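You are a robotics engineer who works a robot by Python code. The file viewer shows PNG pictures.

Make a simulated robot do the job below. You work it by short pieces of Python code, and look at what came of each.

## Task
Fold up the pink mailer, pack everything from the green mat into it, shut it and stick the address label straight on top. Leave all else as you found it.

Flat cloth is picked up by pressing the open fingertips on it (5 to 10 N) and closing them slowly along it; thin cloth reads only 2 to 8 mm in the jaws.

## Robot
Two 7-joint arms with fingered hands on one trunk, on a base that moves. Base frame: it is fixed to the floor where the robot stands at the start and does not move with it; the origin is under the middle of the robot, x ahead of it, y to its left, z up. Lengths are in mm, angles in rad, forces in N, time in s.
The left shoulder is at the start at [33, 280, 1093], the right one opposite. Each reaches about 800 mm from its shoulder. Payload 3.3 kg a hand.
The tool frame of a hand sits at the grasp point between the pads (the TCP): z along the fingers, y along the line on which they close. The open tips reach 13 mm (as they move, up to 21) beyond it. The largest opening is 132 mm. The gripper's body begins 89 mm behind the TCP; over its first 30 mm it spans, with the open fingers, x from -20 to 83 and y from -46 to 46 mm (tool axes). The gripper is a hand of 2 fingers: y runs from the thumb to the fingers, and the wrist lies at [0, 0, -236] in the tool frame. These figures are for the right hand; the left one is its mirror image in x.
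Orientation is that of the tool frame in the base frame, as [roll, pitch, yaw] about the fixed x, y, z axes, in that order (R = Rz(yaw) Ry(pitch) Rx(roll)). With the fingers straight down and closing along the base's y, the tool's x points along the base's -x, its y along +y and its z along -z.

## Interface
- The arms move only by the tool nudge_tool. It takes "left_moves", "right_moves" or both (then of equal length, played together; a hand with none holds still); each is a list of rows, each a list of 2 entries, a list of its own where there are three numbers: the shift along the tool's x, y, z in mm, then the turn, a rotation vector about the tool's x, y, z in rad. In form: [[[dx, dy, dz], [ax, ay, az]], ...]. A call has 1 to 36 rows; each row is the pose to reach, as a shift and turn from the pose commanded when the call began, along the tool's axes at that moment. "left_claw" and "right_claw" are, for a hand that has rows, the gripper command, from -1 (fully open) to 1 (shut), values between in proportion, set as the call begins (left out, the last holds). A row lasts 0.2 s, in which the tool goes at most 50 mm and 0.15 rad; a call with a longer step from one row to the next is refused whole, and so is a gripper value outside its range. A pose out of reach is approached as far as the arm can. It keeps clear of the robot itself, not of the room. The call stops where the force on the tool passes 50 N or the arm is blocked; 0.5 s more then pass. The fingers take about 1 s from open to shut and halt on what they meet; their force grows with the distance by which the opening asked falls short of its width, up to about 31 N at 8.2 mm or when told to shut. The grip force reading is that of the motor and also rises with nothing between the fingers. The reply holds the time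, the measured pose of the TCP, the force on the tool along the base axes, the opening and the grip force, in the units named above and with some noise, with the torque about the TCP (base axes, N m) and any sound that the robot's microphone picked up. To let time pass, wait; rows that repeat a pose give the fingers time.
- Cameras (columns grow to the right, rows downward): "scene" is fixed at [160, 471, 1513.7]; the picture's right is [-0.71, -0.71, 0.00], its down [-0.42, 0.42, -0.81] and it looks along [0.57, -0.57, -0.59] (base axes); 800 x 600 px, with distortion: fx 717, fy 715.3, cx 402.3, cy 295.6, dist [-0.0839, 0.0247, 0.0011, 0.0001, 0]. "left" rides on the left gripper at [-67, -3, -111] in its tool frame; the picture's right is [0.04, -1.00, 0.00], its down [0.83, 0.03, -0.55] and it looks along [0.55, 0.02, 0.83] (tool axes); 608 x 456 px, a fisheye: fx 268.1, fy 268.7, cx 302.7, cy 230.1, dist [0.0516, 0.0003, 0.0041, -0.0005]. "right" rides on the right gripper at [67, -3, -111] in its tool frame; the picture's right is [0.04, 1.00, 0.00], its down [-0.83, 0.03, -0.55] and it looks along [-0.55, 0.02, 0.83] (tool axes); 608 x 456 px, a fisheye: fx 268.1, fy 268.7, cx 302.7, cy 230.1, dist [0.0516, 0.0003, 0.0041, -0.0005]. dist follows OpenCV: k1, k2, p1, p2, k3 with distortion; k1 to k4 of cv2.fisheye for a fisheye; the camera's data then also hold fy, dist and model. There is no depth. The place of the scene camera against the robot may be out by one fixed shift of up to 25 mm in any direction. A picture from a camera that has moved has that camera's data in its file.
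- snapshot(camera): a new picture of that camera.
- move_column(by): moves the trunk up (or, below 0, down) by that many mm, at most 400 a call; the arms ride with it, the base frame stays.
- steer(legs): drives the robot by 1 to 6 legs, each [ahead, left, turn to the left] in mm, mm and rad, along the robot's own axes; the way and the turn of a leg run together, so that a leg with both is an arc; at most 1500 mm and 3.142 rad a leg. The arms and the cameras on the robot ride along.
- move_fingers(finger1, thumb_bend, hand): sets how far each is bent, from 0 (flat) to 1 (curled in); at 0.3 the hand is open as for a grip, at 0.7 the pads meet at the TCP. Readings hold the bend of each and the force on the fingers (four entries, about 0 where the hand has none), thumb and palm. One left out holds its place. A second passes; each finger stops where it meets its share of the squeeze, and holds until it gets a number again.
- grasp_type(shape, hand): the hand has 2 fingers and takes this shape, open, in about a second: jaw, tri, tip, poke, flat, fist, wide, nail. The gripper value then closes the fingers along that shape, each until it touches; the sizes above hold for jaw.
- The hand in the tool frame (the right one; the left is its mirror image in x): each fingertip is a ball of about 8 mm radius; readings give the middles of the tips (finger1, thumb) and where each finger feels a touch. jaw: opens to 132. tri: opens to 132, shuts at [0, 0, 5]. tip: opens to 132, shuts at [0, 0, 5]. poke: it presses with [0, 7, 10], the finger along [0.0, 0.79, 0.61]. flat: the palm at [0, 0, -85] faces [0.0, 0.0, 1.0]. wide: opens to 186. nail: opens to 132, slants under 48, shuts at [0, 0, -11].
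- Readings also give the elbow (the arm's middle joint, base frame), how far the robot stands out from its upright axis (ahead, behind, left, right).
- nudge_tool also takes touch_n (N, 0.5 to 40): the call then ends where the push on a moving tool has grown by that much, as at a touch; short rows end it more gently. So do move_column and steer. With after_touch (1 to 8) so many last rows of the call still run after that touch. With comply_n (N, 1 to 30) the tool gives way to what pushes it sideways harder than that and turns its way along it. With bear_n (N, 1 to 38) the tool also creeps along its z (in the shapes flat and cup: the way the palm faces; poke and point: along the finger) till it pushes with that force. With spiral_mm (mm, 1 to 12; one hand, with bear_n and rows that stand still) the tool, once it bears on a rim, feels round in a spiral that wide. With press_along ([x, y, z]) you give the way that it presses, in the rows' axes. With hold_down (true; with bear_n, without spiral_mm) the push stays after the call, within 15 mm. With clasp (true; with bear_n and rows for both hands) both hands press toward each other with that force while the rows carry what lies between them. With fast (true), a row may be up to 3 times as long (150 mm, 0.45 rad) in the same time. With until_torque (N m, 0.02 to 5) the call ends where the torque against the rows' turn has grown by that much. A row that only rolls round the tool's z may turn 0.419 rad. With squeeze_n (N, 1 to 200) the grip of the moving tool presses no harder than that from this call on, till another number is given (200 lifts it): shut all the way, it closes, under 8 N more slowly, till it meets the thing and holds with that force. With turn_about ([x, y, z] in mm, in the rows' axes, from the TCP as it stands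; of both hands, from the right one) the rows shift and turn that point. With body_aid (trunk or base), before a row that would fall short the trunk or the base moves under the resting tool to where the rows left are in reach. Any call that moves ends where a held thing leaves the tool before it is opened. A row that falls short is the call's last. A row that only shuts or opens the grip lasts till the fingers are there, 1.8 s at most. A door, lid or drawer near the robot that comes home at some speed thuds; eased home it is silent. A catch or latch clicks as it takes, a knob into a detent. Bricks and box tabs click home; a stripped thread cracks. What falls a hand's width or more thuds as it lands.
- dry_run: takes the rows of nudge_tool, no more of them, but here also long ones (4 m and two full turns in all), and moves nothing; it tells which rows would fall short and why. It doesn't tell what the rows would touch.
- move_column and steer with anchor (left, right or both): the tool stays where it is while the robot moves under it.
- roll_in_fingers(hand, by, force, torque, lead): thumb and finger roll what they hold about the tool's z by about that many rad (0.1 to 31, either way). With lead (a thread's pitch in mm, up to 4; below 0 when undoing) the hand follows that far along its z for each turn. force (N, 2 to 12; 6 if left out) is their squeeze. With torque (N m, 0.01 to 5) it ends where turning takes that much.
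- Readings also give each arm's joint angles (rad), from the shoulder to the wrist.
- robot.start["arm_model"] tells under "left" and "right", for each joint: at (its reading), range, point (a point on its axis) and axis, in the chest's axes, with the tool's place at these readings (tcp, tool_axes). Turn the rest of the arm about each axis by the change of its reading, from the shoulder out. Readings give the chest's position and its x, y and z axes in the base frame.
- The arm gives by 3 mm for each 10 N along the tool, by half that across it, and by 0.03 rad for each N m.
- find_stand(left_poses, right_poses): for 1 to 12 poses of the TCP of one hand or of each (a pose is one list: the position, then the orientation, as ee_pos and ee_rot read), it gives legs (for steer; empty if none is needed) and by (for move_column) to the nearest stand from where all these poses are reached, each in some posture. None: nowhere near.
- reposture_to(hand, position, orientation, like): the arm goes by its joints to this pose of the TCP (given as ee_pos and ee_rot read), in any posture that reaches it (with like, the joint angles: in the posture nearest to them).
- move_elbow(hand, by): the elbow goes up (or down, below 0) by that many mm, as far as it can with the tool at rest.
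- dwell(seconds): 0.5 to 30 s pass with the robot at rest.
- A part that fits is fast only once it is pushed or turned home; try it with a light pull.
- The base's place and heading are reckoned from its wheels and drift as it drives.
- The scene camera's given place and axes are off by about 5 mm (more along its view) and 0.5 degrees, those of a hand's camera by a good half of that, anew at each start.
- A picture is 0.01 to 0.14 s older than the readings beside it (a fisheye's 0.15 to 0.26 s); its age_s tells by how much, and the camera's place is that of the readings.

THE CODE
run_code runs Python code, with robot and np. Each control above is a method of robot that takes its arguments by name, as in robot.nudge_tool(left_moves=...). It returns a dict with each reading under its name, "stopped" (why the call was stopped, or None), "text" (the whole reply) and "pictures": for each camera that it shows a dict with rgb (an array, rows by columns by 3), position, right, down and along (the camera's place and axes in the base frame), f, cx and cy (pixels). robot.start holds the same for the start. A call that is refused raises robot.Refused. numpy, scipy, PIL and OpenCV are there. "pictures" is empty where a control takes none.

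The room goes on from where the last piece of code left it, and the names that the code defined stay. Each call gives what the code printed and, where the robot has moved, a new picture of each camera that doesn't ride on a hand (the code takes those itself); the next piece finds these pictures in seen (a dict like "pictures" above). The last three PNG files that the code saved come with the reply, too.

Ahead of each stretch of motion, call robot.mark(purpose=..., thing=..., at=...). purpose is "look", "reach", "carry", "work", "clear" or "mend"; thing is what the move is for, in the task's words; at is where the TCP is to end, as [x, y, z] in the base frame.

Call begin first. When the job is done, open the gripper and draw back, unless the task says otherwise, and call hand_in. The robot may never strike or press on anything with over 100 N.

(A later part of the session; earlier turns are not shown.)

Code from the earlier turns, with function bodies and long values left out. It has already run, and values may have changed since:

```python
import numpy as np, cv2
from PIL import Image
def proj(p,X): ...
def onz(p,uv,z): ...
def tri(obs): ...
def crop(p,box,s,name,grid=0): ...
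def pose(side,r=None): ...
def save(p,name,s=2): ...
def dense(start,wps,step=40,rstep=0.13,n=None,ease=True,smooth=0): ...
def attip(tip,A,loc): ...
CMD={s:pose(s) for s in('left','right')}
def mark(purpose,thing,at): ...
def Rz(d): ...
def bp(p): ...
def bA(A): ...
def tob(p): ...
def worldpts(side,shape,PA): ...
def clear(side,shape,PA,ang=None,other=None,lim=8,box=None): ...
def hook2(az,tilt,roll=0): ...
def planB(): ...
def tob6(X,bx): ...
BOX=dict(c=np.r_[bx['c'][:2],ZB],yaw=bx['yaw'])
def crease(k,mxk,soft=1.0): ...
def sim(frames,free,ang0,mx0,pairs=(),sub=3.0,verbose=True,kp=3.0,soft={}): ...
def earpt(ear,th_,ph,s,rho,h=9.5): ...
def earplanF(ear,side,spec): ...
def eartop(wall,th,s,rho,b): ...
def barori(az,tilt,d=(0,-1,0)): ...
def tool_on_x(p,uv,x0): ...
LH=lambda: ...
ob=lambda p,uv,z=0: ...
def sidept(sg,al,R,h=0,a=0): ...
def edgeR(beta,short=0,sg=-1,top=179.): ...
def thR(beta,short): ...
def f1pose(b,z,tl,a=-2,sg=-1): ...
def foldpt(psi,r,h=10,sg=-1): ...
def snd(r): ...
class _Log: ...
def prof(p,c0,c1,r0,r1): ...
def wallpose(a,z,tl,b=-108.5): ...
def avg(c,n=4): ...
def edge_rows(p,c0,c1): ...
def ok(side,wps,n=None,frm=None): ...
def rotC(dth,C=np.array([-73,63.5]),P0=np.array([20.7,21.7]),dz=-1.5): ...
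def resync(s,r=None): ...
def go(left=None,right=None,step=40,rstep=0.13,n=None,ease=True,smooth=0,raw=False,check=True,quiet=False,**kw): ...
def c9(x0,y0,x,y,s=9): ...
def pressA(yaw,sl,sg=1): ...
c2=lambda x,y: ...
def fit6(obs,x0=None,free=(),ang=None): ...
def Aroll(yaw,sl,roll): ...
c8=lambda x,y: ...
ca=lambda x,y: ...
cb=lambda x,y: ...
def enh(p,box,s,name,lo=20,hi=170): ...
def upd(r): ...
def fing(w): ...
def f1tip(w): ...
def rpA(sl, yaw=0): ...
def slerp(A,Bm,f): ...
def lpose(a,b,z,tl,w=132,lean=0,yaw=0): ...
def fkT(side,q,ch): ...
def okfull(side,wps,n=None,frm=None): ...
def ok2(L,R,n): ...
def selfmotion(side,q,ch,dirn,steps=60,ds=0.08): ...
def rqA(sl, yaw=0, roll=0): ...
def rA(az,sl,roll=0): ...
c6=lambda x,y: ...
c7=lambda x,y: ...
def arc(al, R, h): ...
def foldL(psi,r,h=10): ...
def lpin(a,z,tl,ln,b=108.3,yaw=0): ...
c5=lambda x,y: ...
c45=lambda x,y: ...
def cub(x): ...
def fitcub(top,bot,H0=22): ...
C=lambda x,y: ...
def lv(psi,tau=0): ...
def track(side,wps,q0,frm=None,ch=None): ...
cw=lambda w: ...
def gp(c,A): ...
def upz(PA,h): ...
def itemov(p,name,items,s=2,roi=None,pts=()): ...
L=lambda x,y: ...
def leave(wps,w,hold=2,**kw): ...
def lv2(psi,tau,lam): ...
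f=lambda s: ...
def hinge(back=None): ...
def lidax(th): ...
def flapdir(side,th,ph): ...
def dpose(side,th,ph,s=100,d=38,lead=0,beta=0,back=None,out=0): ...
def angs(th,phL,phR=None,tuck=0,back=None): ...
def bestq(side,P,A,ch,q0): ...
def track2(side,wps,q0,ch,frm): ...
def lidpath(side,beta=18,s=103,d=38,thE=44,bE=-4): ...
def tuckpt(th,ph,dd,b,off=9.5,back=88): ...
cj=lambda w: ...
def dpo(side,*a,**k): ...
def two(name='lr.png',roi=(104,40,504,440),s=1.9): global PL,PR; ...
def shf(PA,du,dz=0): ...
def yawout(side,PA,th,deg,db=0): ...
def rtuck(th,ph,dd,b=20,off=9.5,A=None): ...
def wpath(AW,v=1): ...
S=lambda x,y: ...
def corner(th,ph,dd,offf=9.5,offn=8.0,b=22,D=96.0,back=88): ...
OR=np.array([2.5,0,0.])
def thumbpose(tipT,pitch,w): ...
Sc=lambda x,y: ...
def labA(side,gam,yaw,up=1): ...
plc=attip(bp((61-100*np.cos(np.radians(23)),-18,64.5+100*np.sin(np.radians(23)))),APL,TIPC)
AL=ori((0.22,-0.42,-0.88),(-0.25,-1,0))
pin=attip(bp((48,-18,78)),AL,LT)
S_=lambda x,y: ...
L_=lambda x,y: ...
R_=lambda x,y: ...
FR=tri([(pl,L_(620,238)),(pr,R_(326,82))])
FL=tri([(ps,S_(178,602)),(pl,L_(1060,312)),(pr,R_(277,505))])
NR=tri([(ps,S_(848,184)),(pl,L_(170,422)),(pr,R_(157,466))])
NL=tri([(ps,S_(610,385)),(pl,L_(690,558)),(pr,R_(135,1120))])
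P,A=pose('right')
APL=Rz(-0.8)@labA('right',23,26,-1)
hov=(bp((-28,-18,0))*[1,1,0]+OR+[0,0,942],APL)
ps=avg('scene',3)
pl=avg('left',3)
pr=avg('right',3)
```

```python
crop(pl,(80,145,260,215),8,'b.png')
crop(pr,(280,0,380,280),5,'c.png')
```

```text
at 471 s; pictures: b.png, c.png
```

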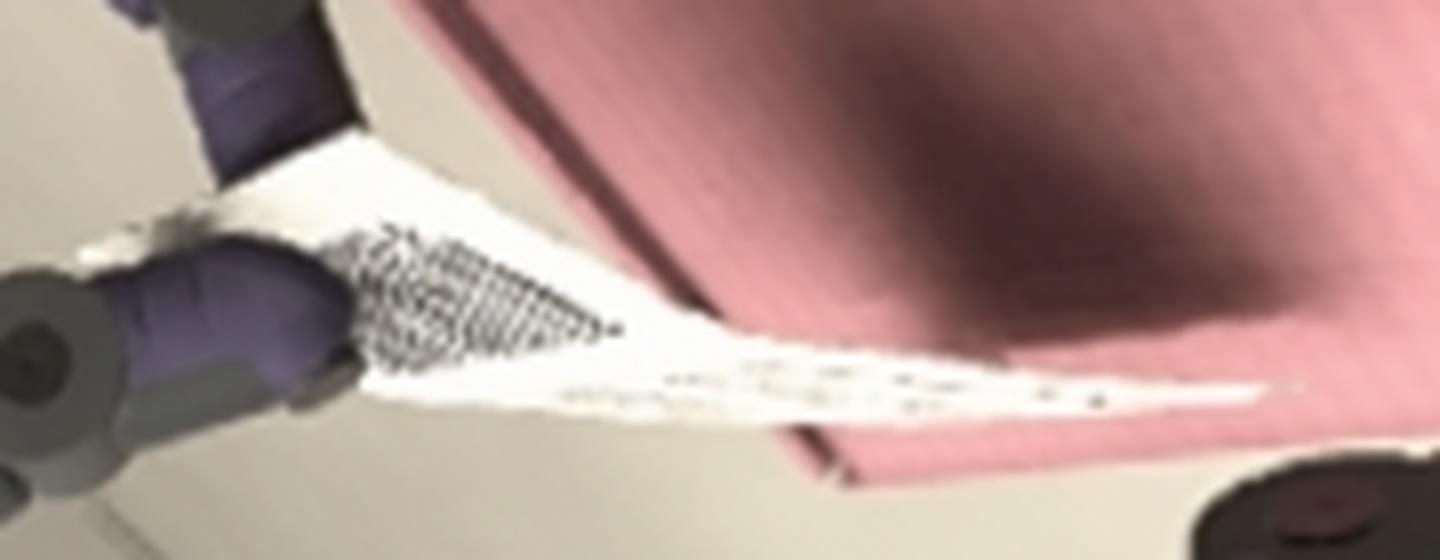

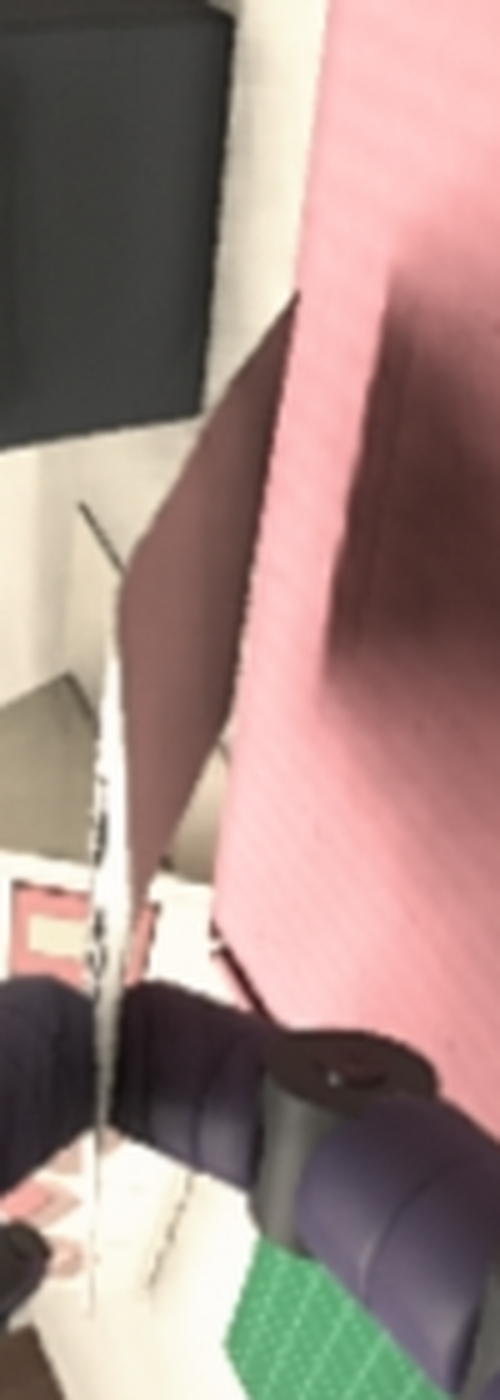

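```python
S_=lambda x,y:c9(380,200,x,y,7); L_=lambda x,y:c9(80,145,x,y,8); R_=lambda x,y:c9(280,0,x,y,5)
FL=tri([(pl,L_(1305,385)),(pr,R_(228,722))])
NL=tri([(ps,S_(782,442)),(pl,L_(357,126)),(pr,R_(92,1318))])
NR=tri([(pl,L_(78,252)),(pr,R_(107,660))])
P,A=pose('right')
for n,X in zip(('FL','NL','NR'),(FL,NL,NR)): print(n,X,'box',tob(X[0]), 'rel',X[0]-P,'loc',A.T@(X[0]-P))
print('FR on z',tob(onz(pr,R_(299,288),FL[0][2])[0]),'FL',tob(onz(pr,R_(228,722),FL[0][2])[0]))
print('lid back edge R',[tob(onz(pr,R_(*q),867)[0]) for q in ((328,5),(299,288),(236,720),(216,915))])
print('lid back edge L',[tob(onz(pl,L_(*q),867)[0]) for q in ((860,486),(1200,455),(1430,436))])
print('far edge L',[tob(onz(pl,L_(*q),FL[0][2])[0]) for q in ((1305,385),(1100,412),(900,426))])
print('lid corners L',[tob(onz(pl,L(*q),865.5)[0]) for q in ((280,275),(652,20),(860,472),(465,511))])
print('lid corner R',[tob(onz(pr,L(*q),865)[0]) for q in ((1405,243),(1062,660),(810,462))])
print('shadow R',[tob(onz(pr,R_(*q),866.5)[0]) for q in ((392,285),(328,670))])
# lid corner tri
print(tri([(pl,L(280,275)),(pr,L(1405,243))]))
```

```text
FL (array([ 679.3, -440.9,  883.1]), [0.6, 0.6]) box [56.4 19.1 80.3] rel [ 83.1  39.5 -59.4] loc [  7.1  21.7 107.1]
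NL (array([ 588.4, -442.1,  943.3]), [0.7, 0.5, 1.1]) box [-34.6  18.7 140.5] rel [-7.8 38.3  0.8] loc [-37.8   2.4   9.6]
NR (array([ 591.4, -533.4,  940.9]), [3.9, 3.9]) box [-32.4 -72.6 138.1] rel [ -4.9 -53.   -1.6] loc [ 46.3   3.4 -26.2]
FR on z [ 54.1 -57.6  80.3] FL [57.6 19.8 80.3]
lid back edge R [array([ 82.7, -87.8,  64.2]), array([ 80.7, -45.1,  64.2]), array([82. , 43.4, 64.2]), array([78.7, 97.4, 64.2])]
lid back edge L [array([  80. , -104.8,   64.2]), array([ 80. , -26.6,  64.2]), array([79.9, 13.6, 64.2])]
far edge L [array([55.6, 19.8, 80.3]), array([ 56.3, -14.7,  80.3]), array([ 54.7, -53.6,  80.3])]
lid corners L [array([-64.9, -96.1,  62.7]), array([-65.5, 102.5,  62.7]), array([ 75.7, 103.2,  62.7]), array([  78.8, -108.2,   62.7])]
lid corner R [array([ -63.2, -102.9,   62.2]), array([-63.5,  24.9,  62.2]), array([ 79.7, 102.3,  62.2])]
shadow R [array([ 57.7, -55.4,  63.7]), array([55.7, 11.2, 63.7])]
(array([ 560.2, -563.3,  862.6]), [1.2, 1.2])
at 471 s; pictures: none, as the robot has not moved
```

```python
resync('right'); resync('left')
P0,A0=CMD['right']
Pc=P0+[5.5,1.0,-16.3]
wr=[(Pc,A0),(Pc+[-5.2,0,-7],A0),(Pc+[-9.3,0,-14],A0),(Pc+[-12.3,0,-20],A0)]
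LT2=np.array([0.1,0.5,4.6])
pre=attip(bp((48,-18,92)),AL,LT2)
wl=[attip(bp((44,30,125)),AL,LT2),pre]
print(wr[-1][0],pre[0])
print(clear('right',fing(0),(wr[-1][0]-OR,A0),lim=15,other=('left',fing(0),pre)))
print(clear('left',fing(0),pre,lim=15))
# lowest point of the right lower finger over the box footprint
def lowr(PA,w=0):
    W=worldpts('right',fing(w),(PA[0]-OR,PA[1])); o={}
    for n,S in W.items():
        Q=np.array([tob(s[:3]) for s in S]); da=np.maximum(-80-Q[:,0],0); db=np.maximum(np.abs(Q[:,1])-114,0)
        d=np.sqrt(da**2+db**2+np.maximum(Q[:,2]-64.5,0)**2)-S[:,3]; o[n]=round(float(d.min()),1)
    return o
for w in (0,6,10,14,20): print(w,lowr(wr[-1],w))
```

```text
[ 589.4 -479.4  906.2] [ 670.3 -475.7  898.6]
{'f1-front': 6.9, 'f1-lid': 9.3, 'f1-tuck': 10.2}
{}
0 {'th': 37.2, 'f1': 5.8, 'palm': 55.5, 'wrist': 106.5, 'cam': 60.0}
6 {'th': 40.0, 'f1': 5.4, 'palm': 55.5, 'wrist': 106.5, 'cam': 60.0}
10 {'th': 42.0, 'f1': 5.1, 'palm': 55.5, 'wrist': 106.5, 'cam': 60.0}
14 {'th': 43.9, 'f1': 4.6, 'palm': 55.5, 'wrist': 106.5, 'cam': 60.0}
20 {'th': 46.7, 'f1': 3.8, 'palm': 55.5, 'wrist': 106.5, 'cam': 60.0}
at 471 s; pictures: none, as the robot has not moved
```

```python
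N=11
pr_=dense(CMD['right'],wr,n=N); pl_=dense(CMD['left'],wl,n=N,smooth=2)
for a,b in zip(pr_,pl_): print(tob(a[0]),tob(b[0]+b[1]@LT2))
mark('carry','address label',wr[-1][0])
r=go(right=pr_,left=pl_,raw=True)
ps=avg('scene',3); pl=avg('left',3); pr=avg('right',3)
crop(ps,(380,200,580,380),7,'s.png'); save(pl,'l.png',2.5); save(pr,'r.png',2.5)
```

```text
[-26.4 -19.5 137.8] [ 24.5 107.2 135. ]
[-25.1 -19.3 133.9] [ 27.5  95.1 133.4]
[-23.8 -19.1 130.1] [ 31.   81.2 131.6]
[-22.5 -18.9 126.2] [ 34.7  66.9 129.8]
[-22.2 -18.7 122.5] [ 38.2  52.6 127.7]
[-24.6 -18.7 119.2] [ 41.4  38.7 124.8]
[-27.  -18.7 115.9] [ 43.8  25.3 119.8]
[-29.1 -18.6 112.4] [ 45.4  12.7 112.8]
[-31.1 -18.6 108.9] [ 46.4   0.7 104.9]
[-32.9 -18.6 105.2] [47.3 -9.6 97.8]
[-33.8 -18.6 103.4] [ 48. -18.  92.]
NOTE ['stops so far: 1, the hardest at 54 N']
t 473.9 stopped: None {}
left P [ 667.9 -474.2  898.2] z [0.21, -0.42, -0.88] y [-0.34, -0.88, 0.33] F [0.5 1.  0.2] w 0.0 gf 30.9 ff [0.1, 0.0, 0.1, 0.0, 0.0, 0.1]
    q [1.546, 0.017, -1.953, 1.147, -0.714, 0.068, 0.908] elbow [ 485.9 -190.7 1237.3] tips [[-0.2, 7.6, 5.6], [0.2, -3.5, 4.1]]
right P [ 592.2 -478.6  903.7] z [0.84, 0.42, -0.35] y [-0.39, 0.01, -0.92] F [-0.6 -0.3  0.3] w 0.0 gf 7.6 ff [6.4, 0.0, 0.0, 0.0, 5.7, 0.0]
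    q [0.864, 0.337, -2.107, 1.836, 1.168, -0.862, -2.309] elbow [ 394.4 -803.6 1063.3] tips [[0.3, 6.8, 4.7], [0.4, -5.7, 4.3]]
at 474 s; pictures: scene, s.png, l.png, r.png
```

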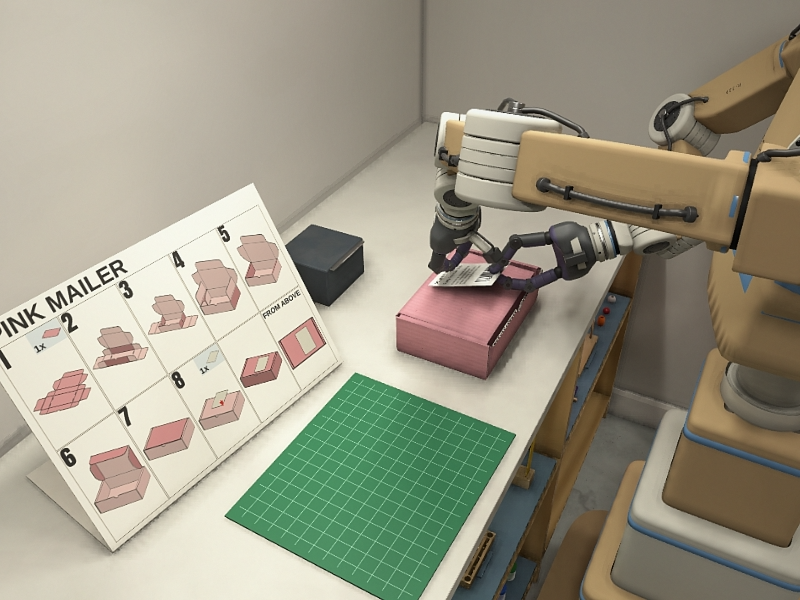

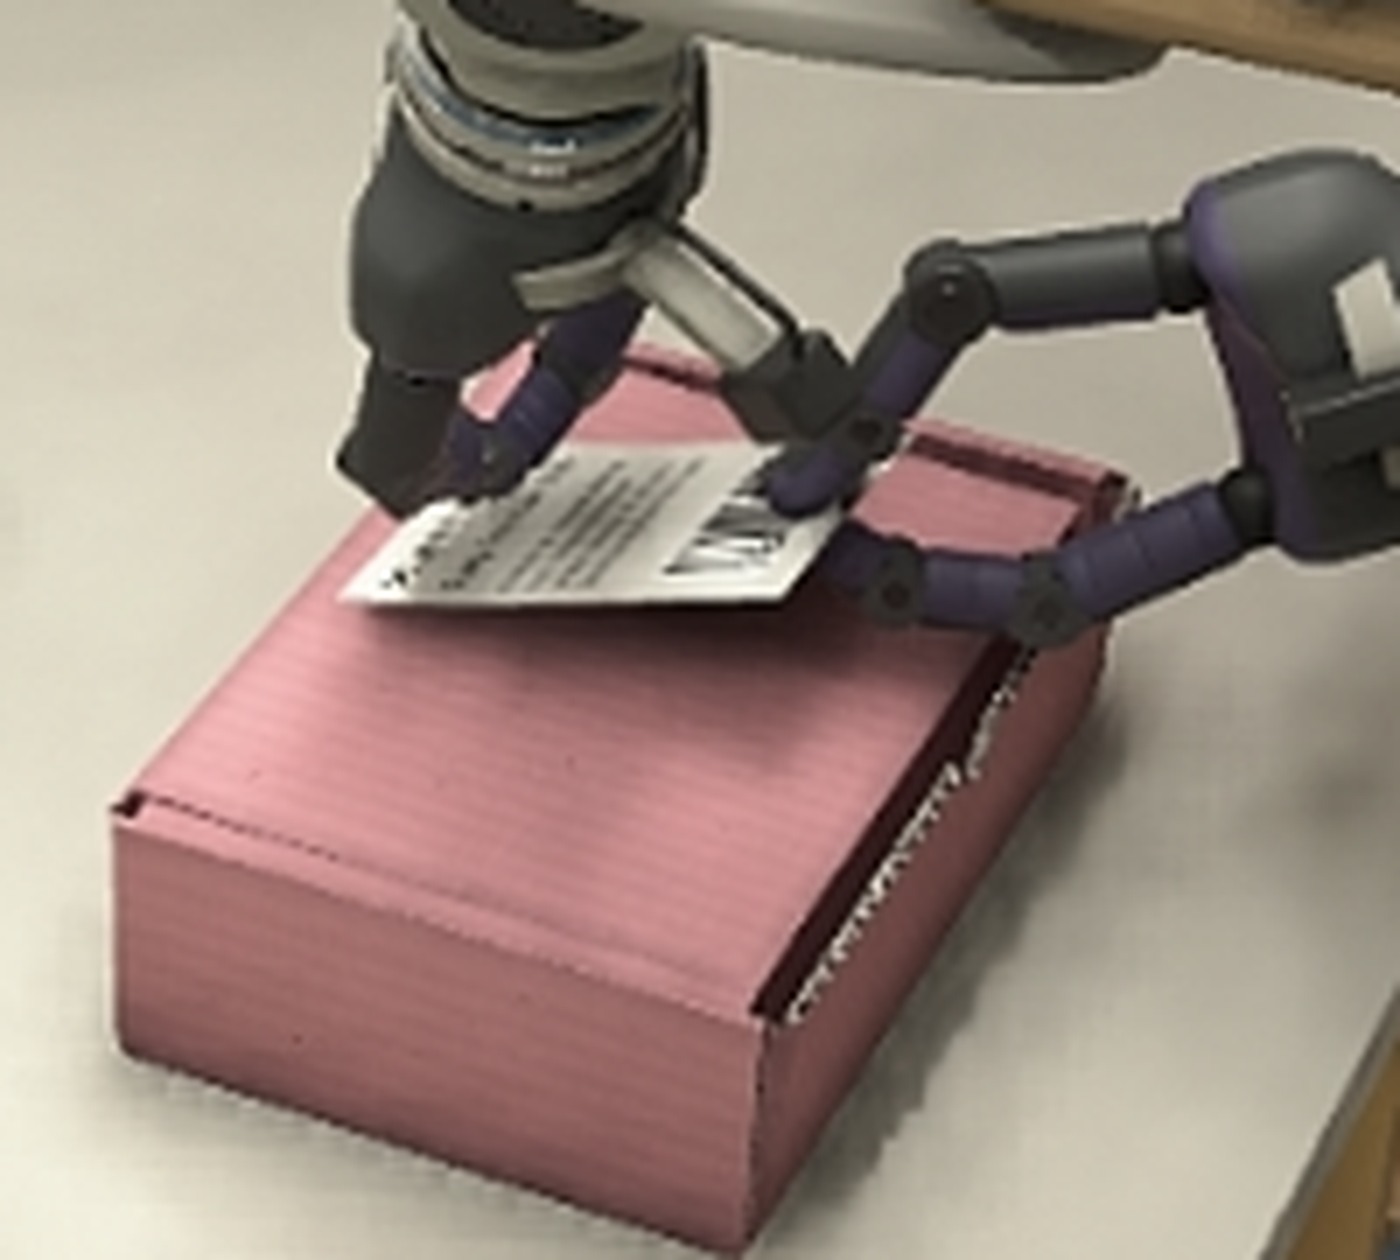

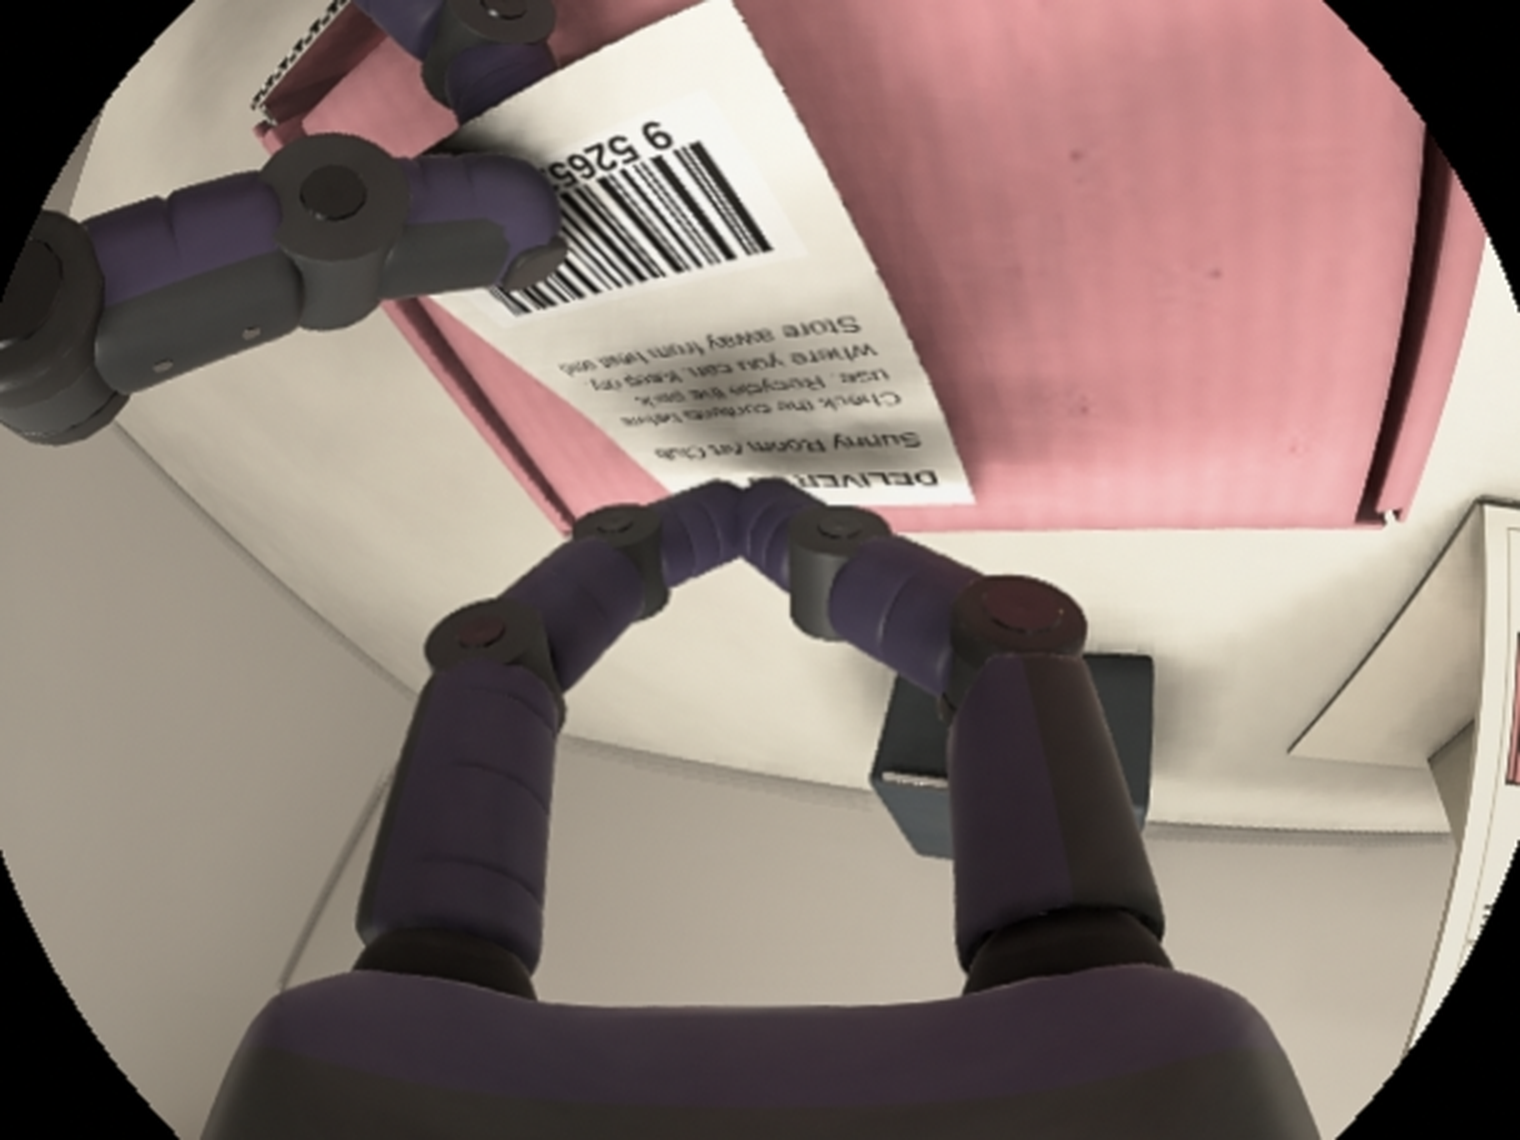

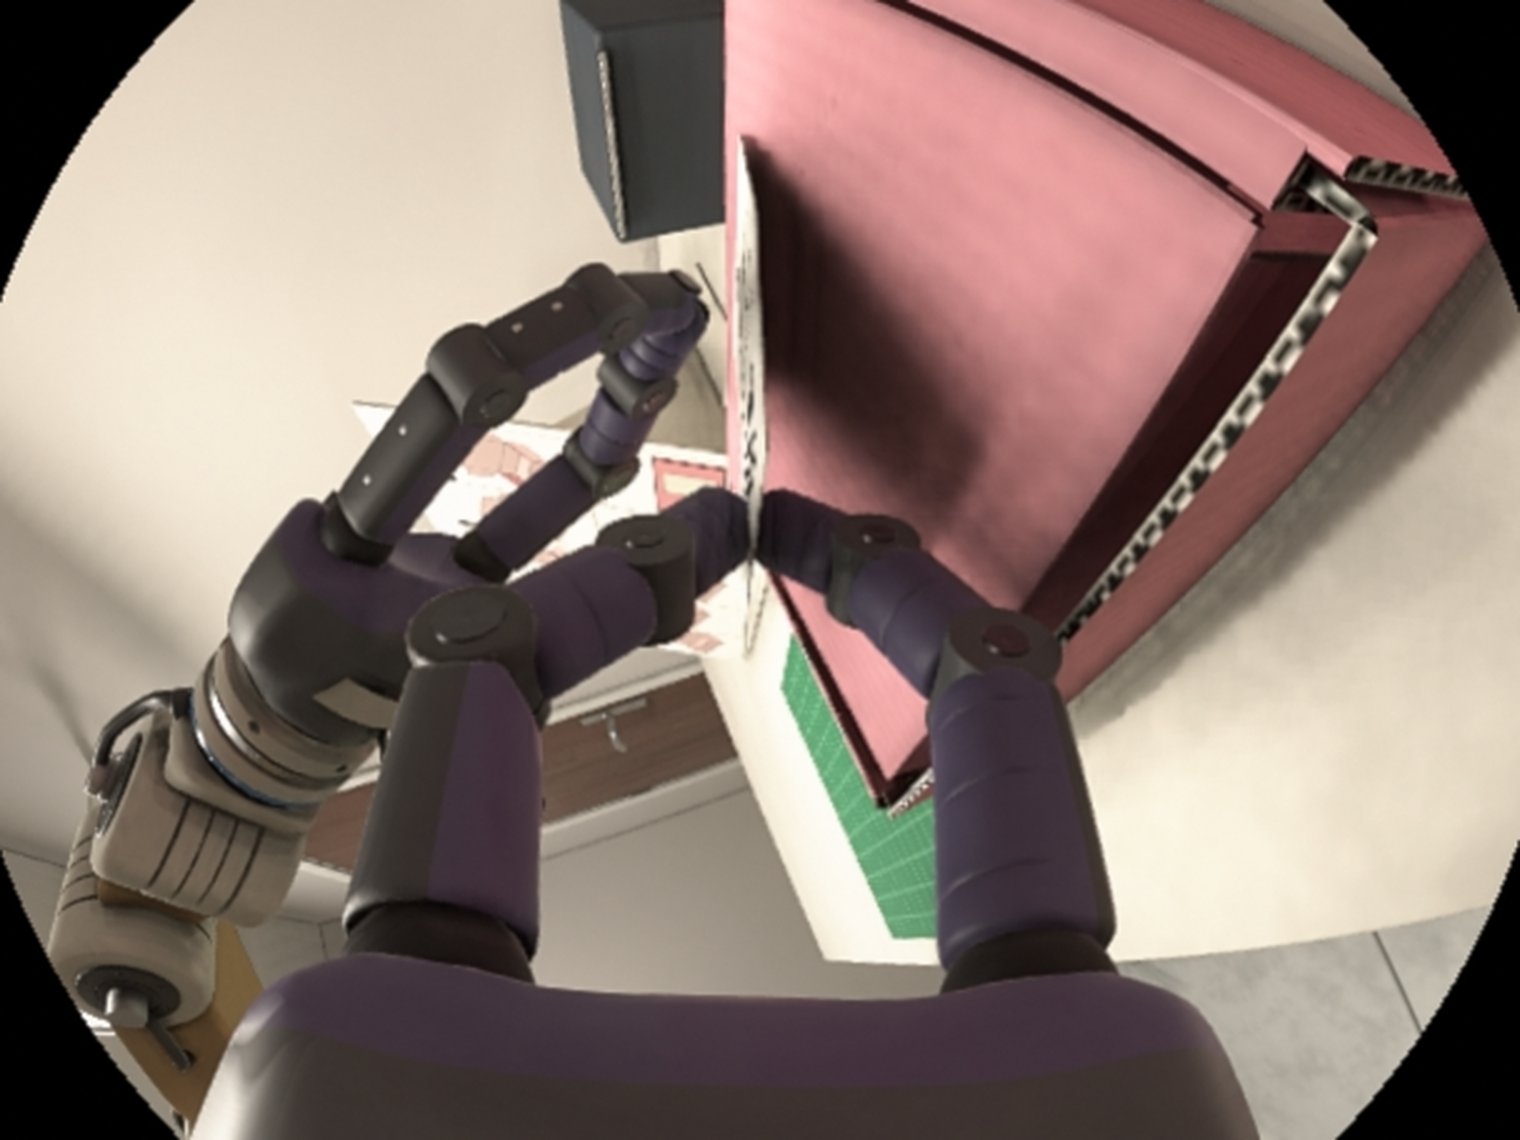

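```python
S_=lambda x,y:c9(380,200,x,y,7)
print('far edge L',[tob(onz(pl,L(*q),867)[0]) for q in ((975,502),(900,504),(825,505))])
print('lid back L',[tob(onz(pl,L(*q),867)[0]) for q in ((1380,527),(1100,529),(900,531),(572,533))])
print('FR right cam',tob(onz(pr,L(742,134),867)[0]), 'lid back R',[tob(onz(pr,L(*q),867)[0]) for q in ((725,5),(725,200),(727,480))])
FL=tri([(ps,S_(338,600)),(pl,L(975,502))]); NL=tri([(ps,S_(780,599)),(pl,L(733,0)),(pr,L(747,655))])
print(tob(FL[0]),FL[1],tob(NL[0]),NL[1])
print('FL scene',tob(onz(ps,S_(338,600),867)[0]),'lid back scene',[tob(onz(ps,S_(*q),867)[0]) for q in ((135,790),(260,645),(380,510))])
print('lid side scene',[tob(onz(ps,S_(*q),866)[0]) for q in ((145,795),(750,1003))])
for s in('left','right'): print(tob(pose(s)[0]))
```

```text
far edge L [array([70.7, 18.6, 64.2]), array([70.6,  1.1, 64.2]), array([ 70. , -17.6,  64.2])]
lid back L [array([ 79.1, 107.7,  64.2]), array([79.9, 45.6, 64.2]), array([79.7, -1.2, 64.2]), array([  76.6, -107.8,   64.2])]
FR right cam [ 70.5 -53.   64.2] lid back R [array([ 84.5, -85. ,  64.2]), array([ 83.2, -26.7,  64.2]), array([ 80.8, 104.8,  64.2])]
[68.1 19.4 66.4] [0.3, 0.3] [-36.4  21.2 102.3] [2.0, 1.5, 0.8]
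FL scene [69.1 17.  64.2] lid back scene [array([ 76.6, 100.9,  64.2]), array([76.9, 40.7, 64.2]), array([ 76.5, -20.1,  64.2])]
lid side scene [array([ 74.5, 100.3,  63.2]), array([-68.8, 105.3,  63.2])]
[ 44.7 -14.1  95.4]
[-31.  -17.9 100.9]
at 474 s; pictures: none, as the robot has not moved
```

```python
resync('right'); resync('left')
P0,A0=CMD['right']; Pl,Al=CMD['left']
tr=(P0+[-5.5,-1.2,1.0],Rz(0.6)@A0)
rr=dense(CMD['right'],[tr],n=3,ease=False); rr+= [rr[-1]]*6
dz=[4,8,11,14,16.5,19,21,23,25]
ll=[(Pl+[1.0*min(1,(i+1)/3),-1.5*min(1,(i+1)/3),-d],Al) for i,d in enumerate(dz)]
mark('work','address label',ll[-2][0])
r=go(right=rr,left=ll,raw=True,touch_n=4)
ps=avg('scene',3); pl=avg('left',3); pr=avg('right',3)
crop(ps,(380,200,580,380),7,'s.png'); save(pl,'l.png',2.5); save(pr,'r.png',2.5)
for s in('left','right'): print(tob(pose(s)[0]))
```

```text
NOTE ['stops so far: 1, the hardest at 54 N', "stopped in row 7 (left hand): the force on the tool changed by as much as was asked; the commanded pose now lies on the row's line, as far along as the tool got"]
t 475.8 stopped: stopped in row 7 (left hand): the force on the tool changed by as much as was asked; the commanded pose now lies on the row's line, as far along as the tool got {}
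left P [ 671.3 -476.5  882.7] z [0.22, -0.42, -0.88] y [-0.34, -0.88, 0.33] F [-1.   0.4 -0.2] w 0.0 gf 31.2 ff [0.0, 0.1, 0.1, 0.0, 0.1, 0.0]
    q [1.506, -0.009, -1.965, 1.089, -0.691, 0.072, 0.88] elbow [ 485.4 -196.4 1224. ] tips [[-0.2, 7.6, 5.6], [-0.1, -1.9, 3.4]]
right P [ 587.9 -478.9  906.4] z [0.83, 0.43, -0.35] y [-0.39, 0.0, -0.92] F [-1.1 -0.1 -0.2] w 0.0 gf 8.4 ff [6.3, 0.0, 0.0, 0.0, 6.1, 0.1]
    q [0.862, 0.342, -2.112, 1.855, 1.18, -0.859, -2.328] elbow [ 395.5 -807.1 1063. ] tips [[0.3, 6.8, 4.7], [0.4, -5.7, 4.3]]
[ 48.1 -16.4  79.9]
[-35.4 -18.1 103.6]
at 476 s; pictures: scene, s.png, l.png, r.png
```

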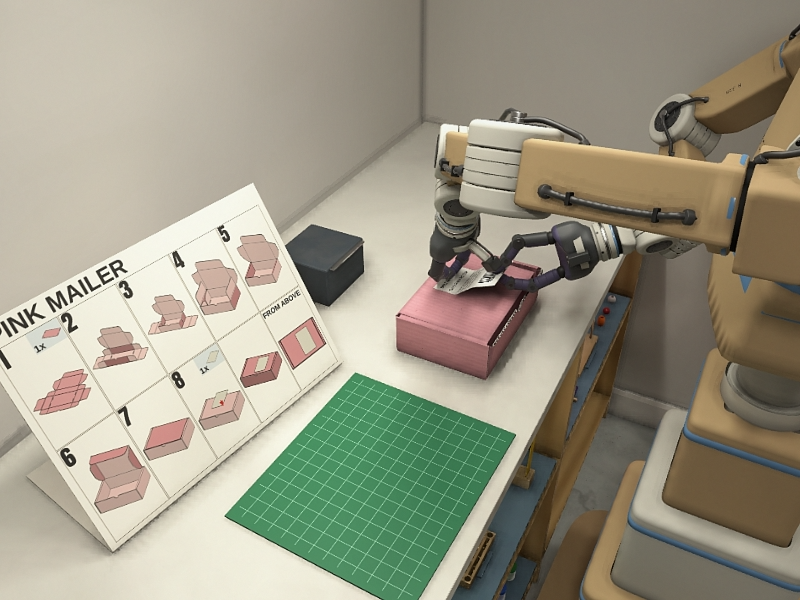

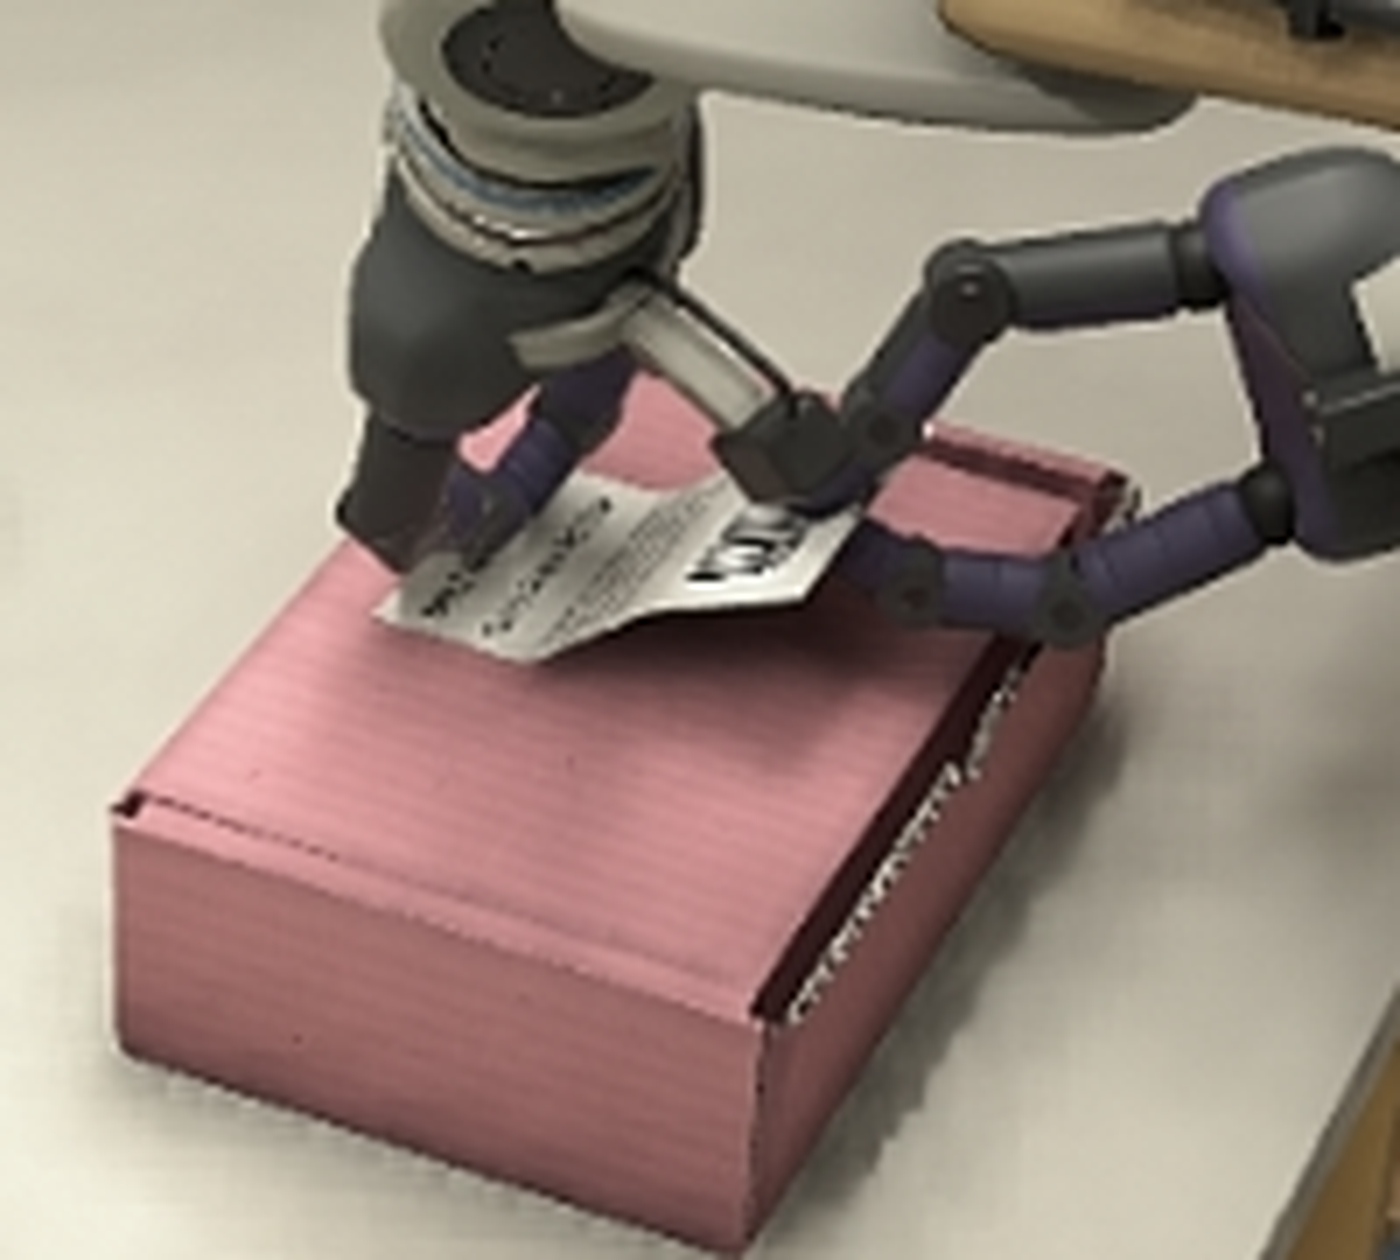

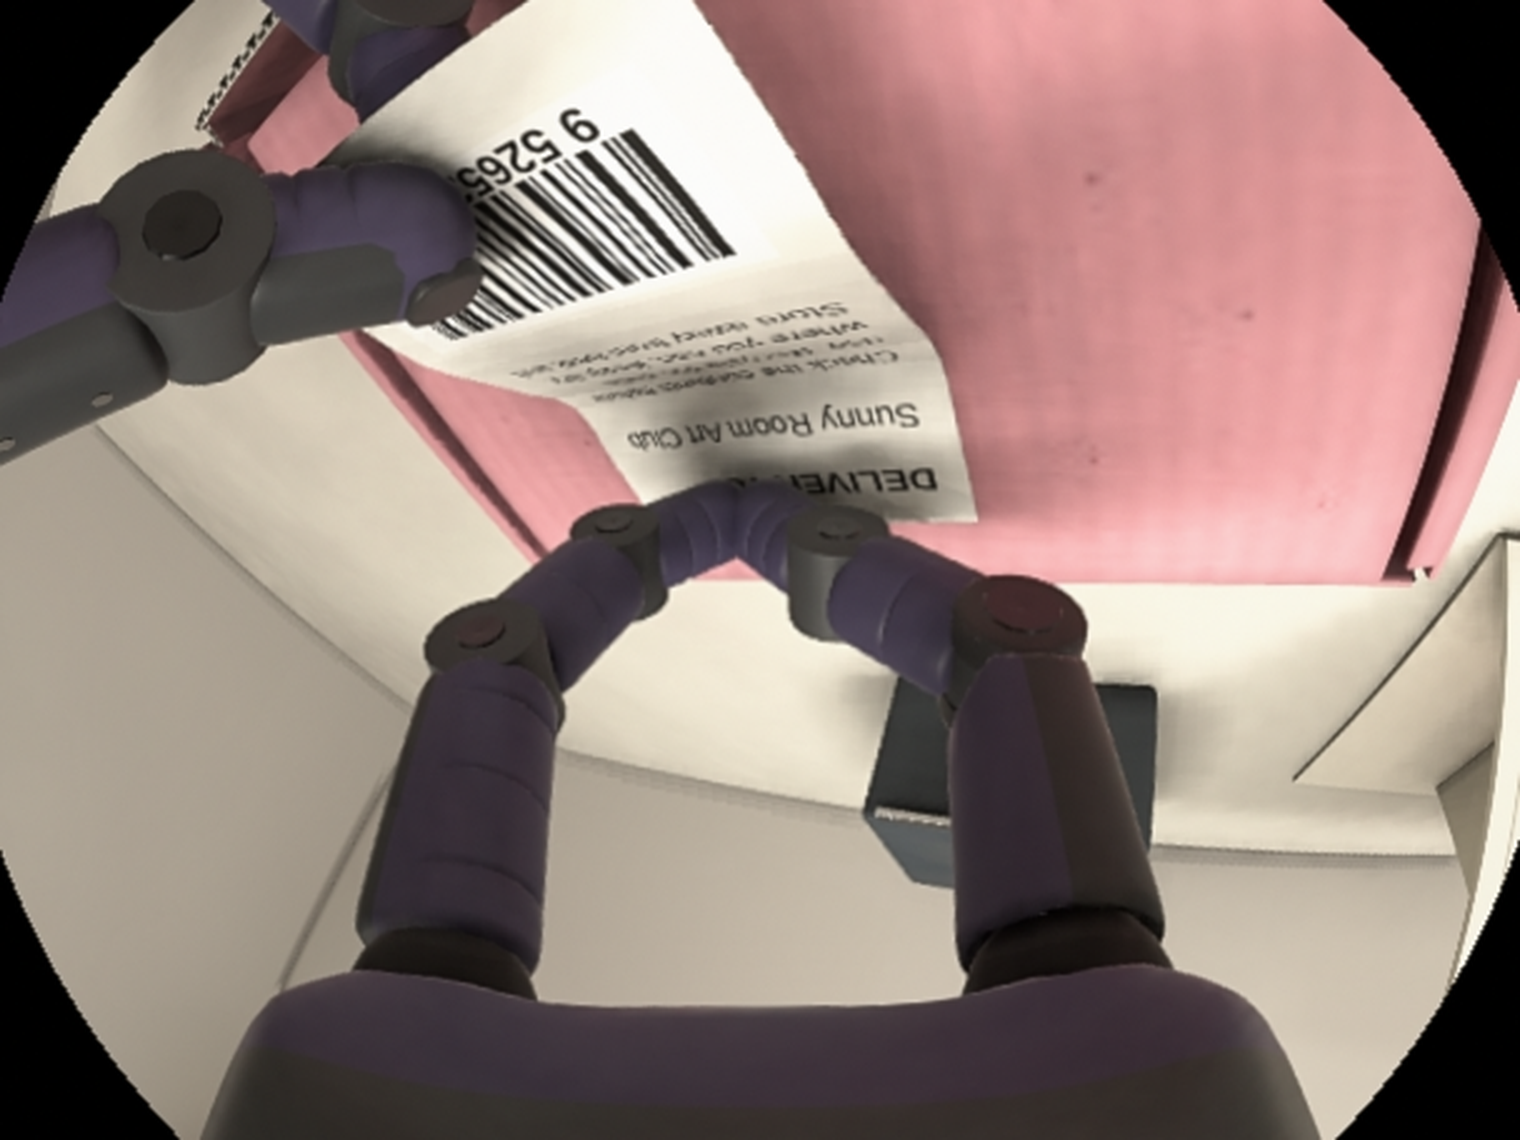

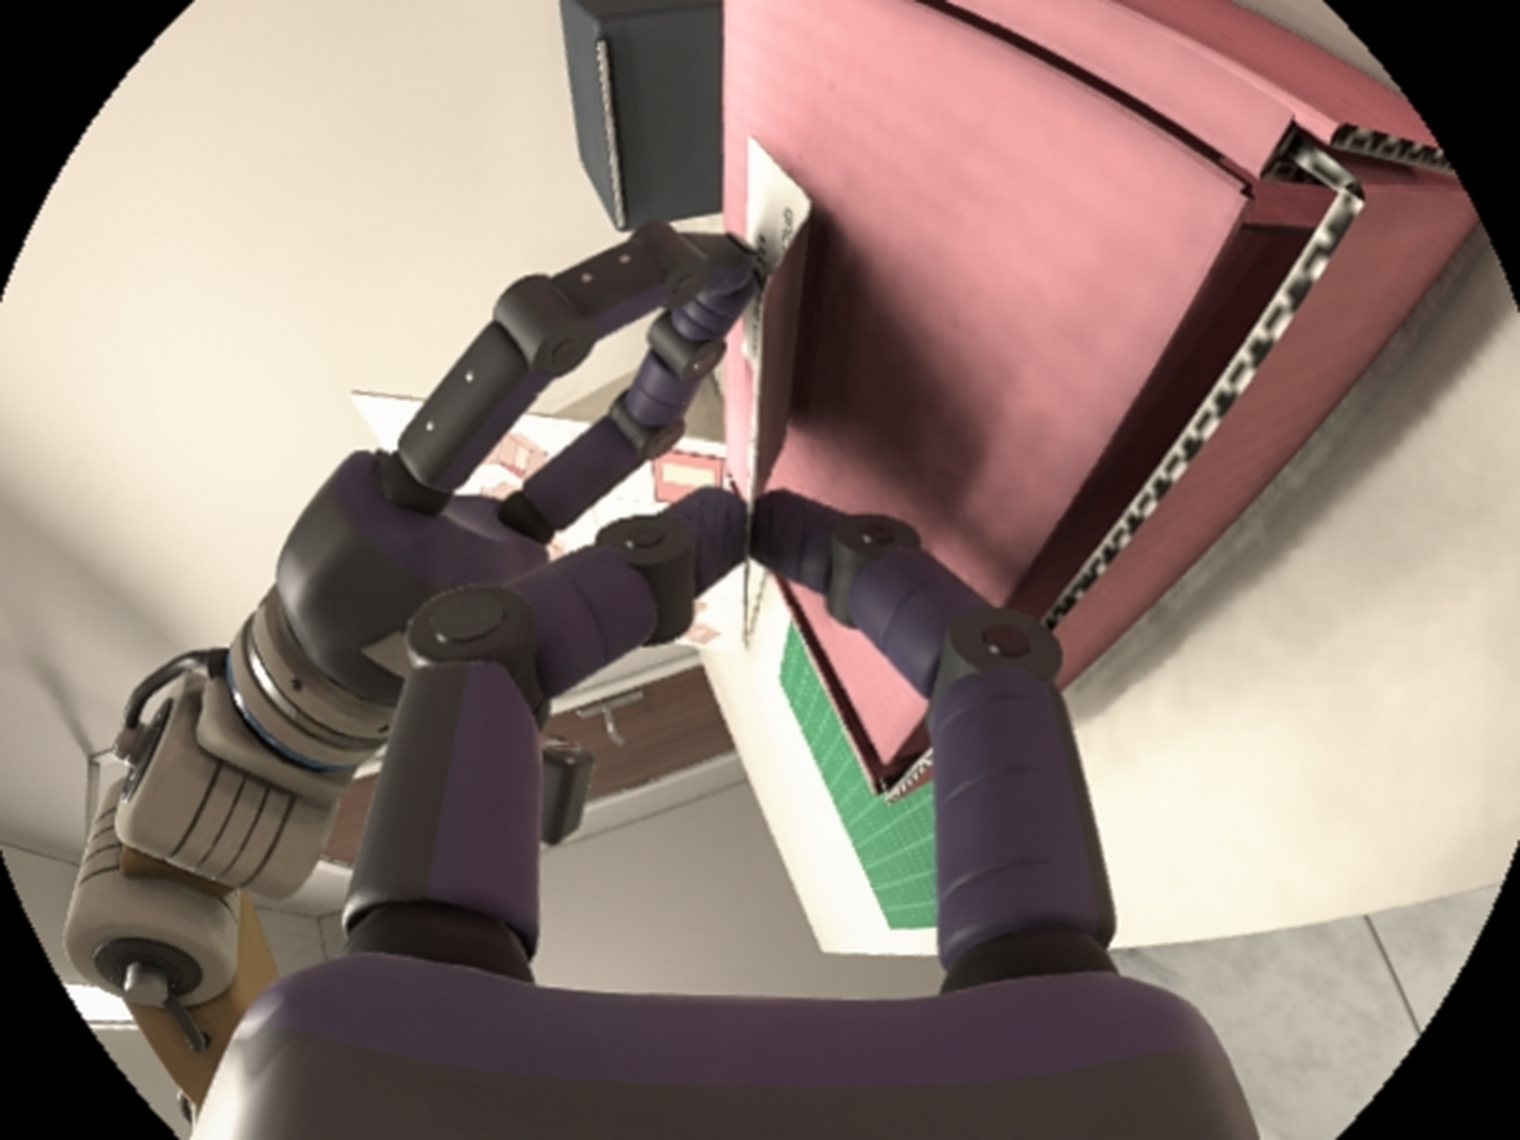

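```python
def ortho(p,z,name,s=6,ar=(-90,95),br=(-125,125),lines=True):
    a=np.arange(ar[1],ar[0],-1/s); b=np.arange(br[1],br[0],-1/s)
    Bb,Aa=np.meshgrid(b,a); zz=z(Aa) if callable(z) else np.full_like(Aa,z)
    X=np.stack([Aa,Bb,zz],-1).reshape(-1,3)@Rz(BOX['yaw']).T+BOX['c']
    uv=proj(p,X).reshape(len(a),len(b),2).astype(np.float32)
    im=cv2.remap(p['rgb'],uv[...,0],uv[...,1],cv2.INTER_CUBIC)
    if lines:
        for k in range(-120,121,20):
            x=int((br[1]-k)*s); y=int((ar[1]-k)*s)
            im[::6,x:x+1]=(0,0,255)
            if 0<=y<im.shape[0]: im[y:y+1,::6]=(0,0,255)
    Image.fromarray(im).save(name); return im
zl=lambda a:62+(a+68)/144*2.2
ortho(pl,zl,'a.png'); ortho(ps,zl,'b.png'); ortho(pr,zl,'c.png');
print([tob(onz(pl,L(*q),866.8)[0]) for q in ((977,521),(890,521),(945,372),(577,402),(643,502))])
```

```text
[array([58.7, 20.3, 64. ]), array([58.2,  2.7, 64. ]), array([24.5, 21. , 64. ]), array([ 19.1, -53.9,  64. ]), array([ 49.1, -54.7,  64. ])]
at 476 s; pictures: a.png, b.png, c.png
```

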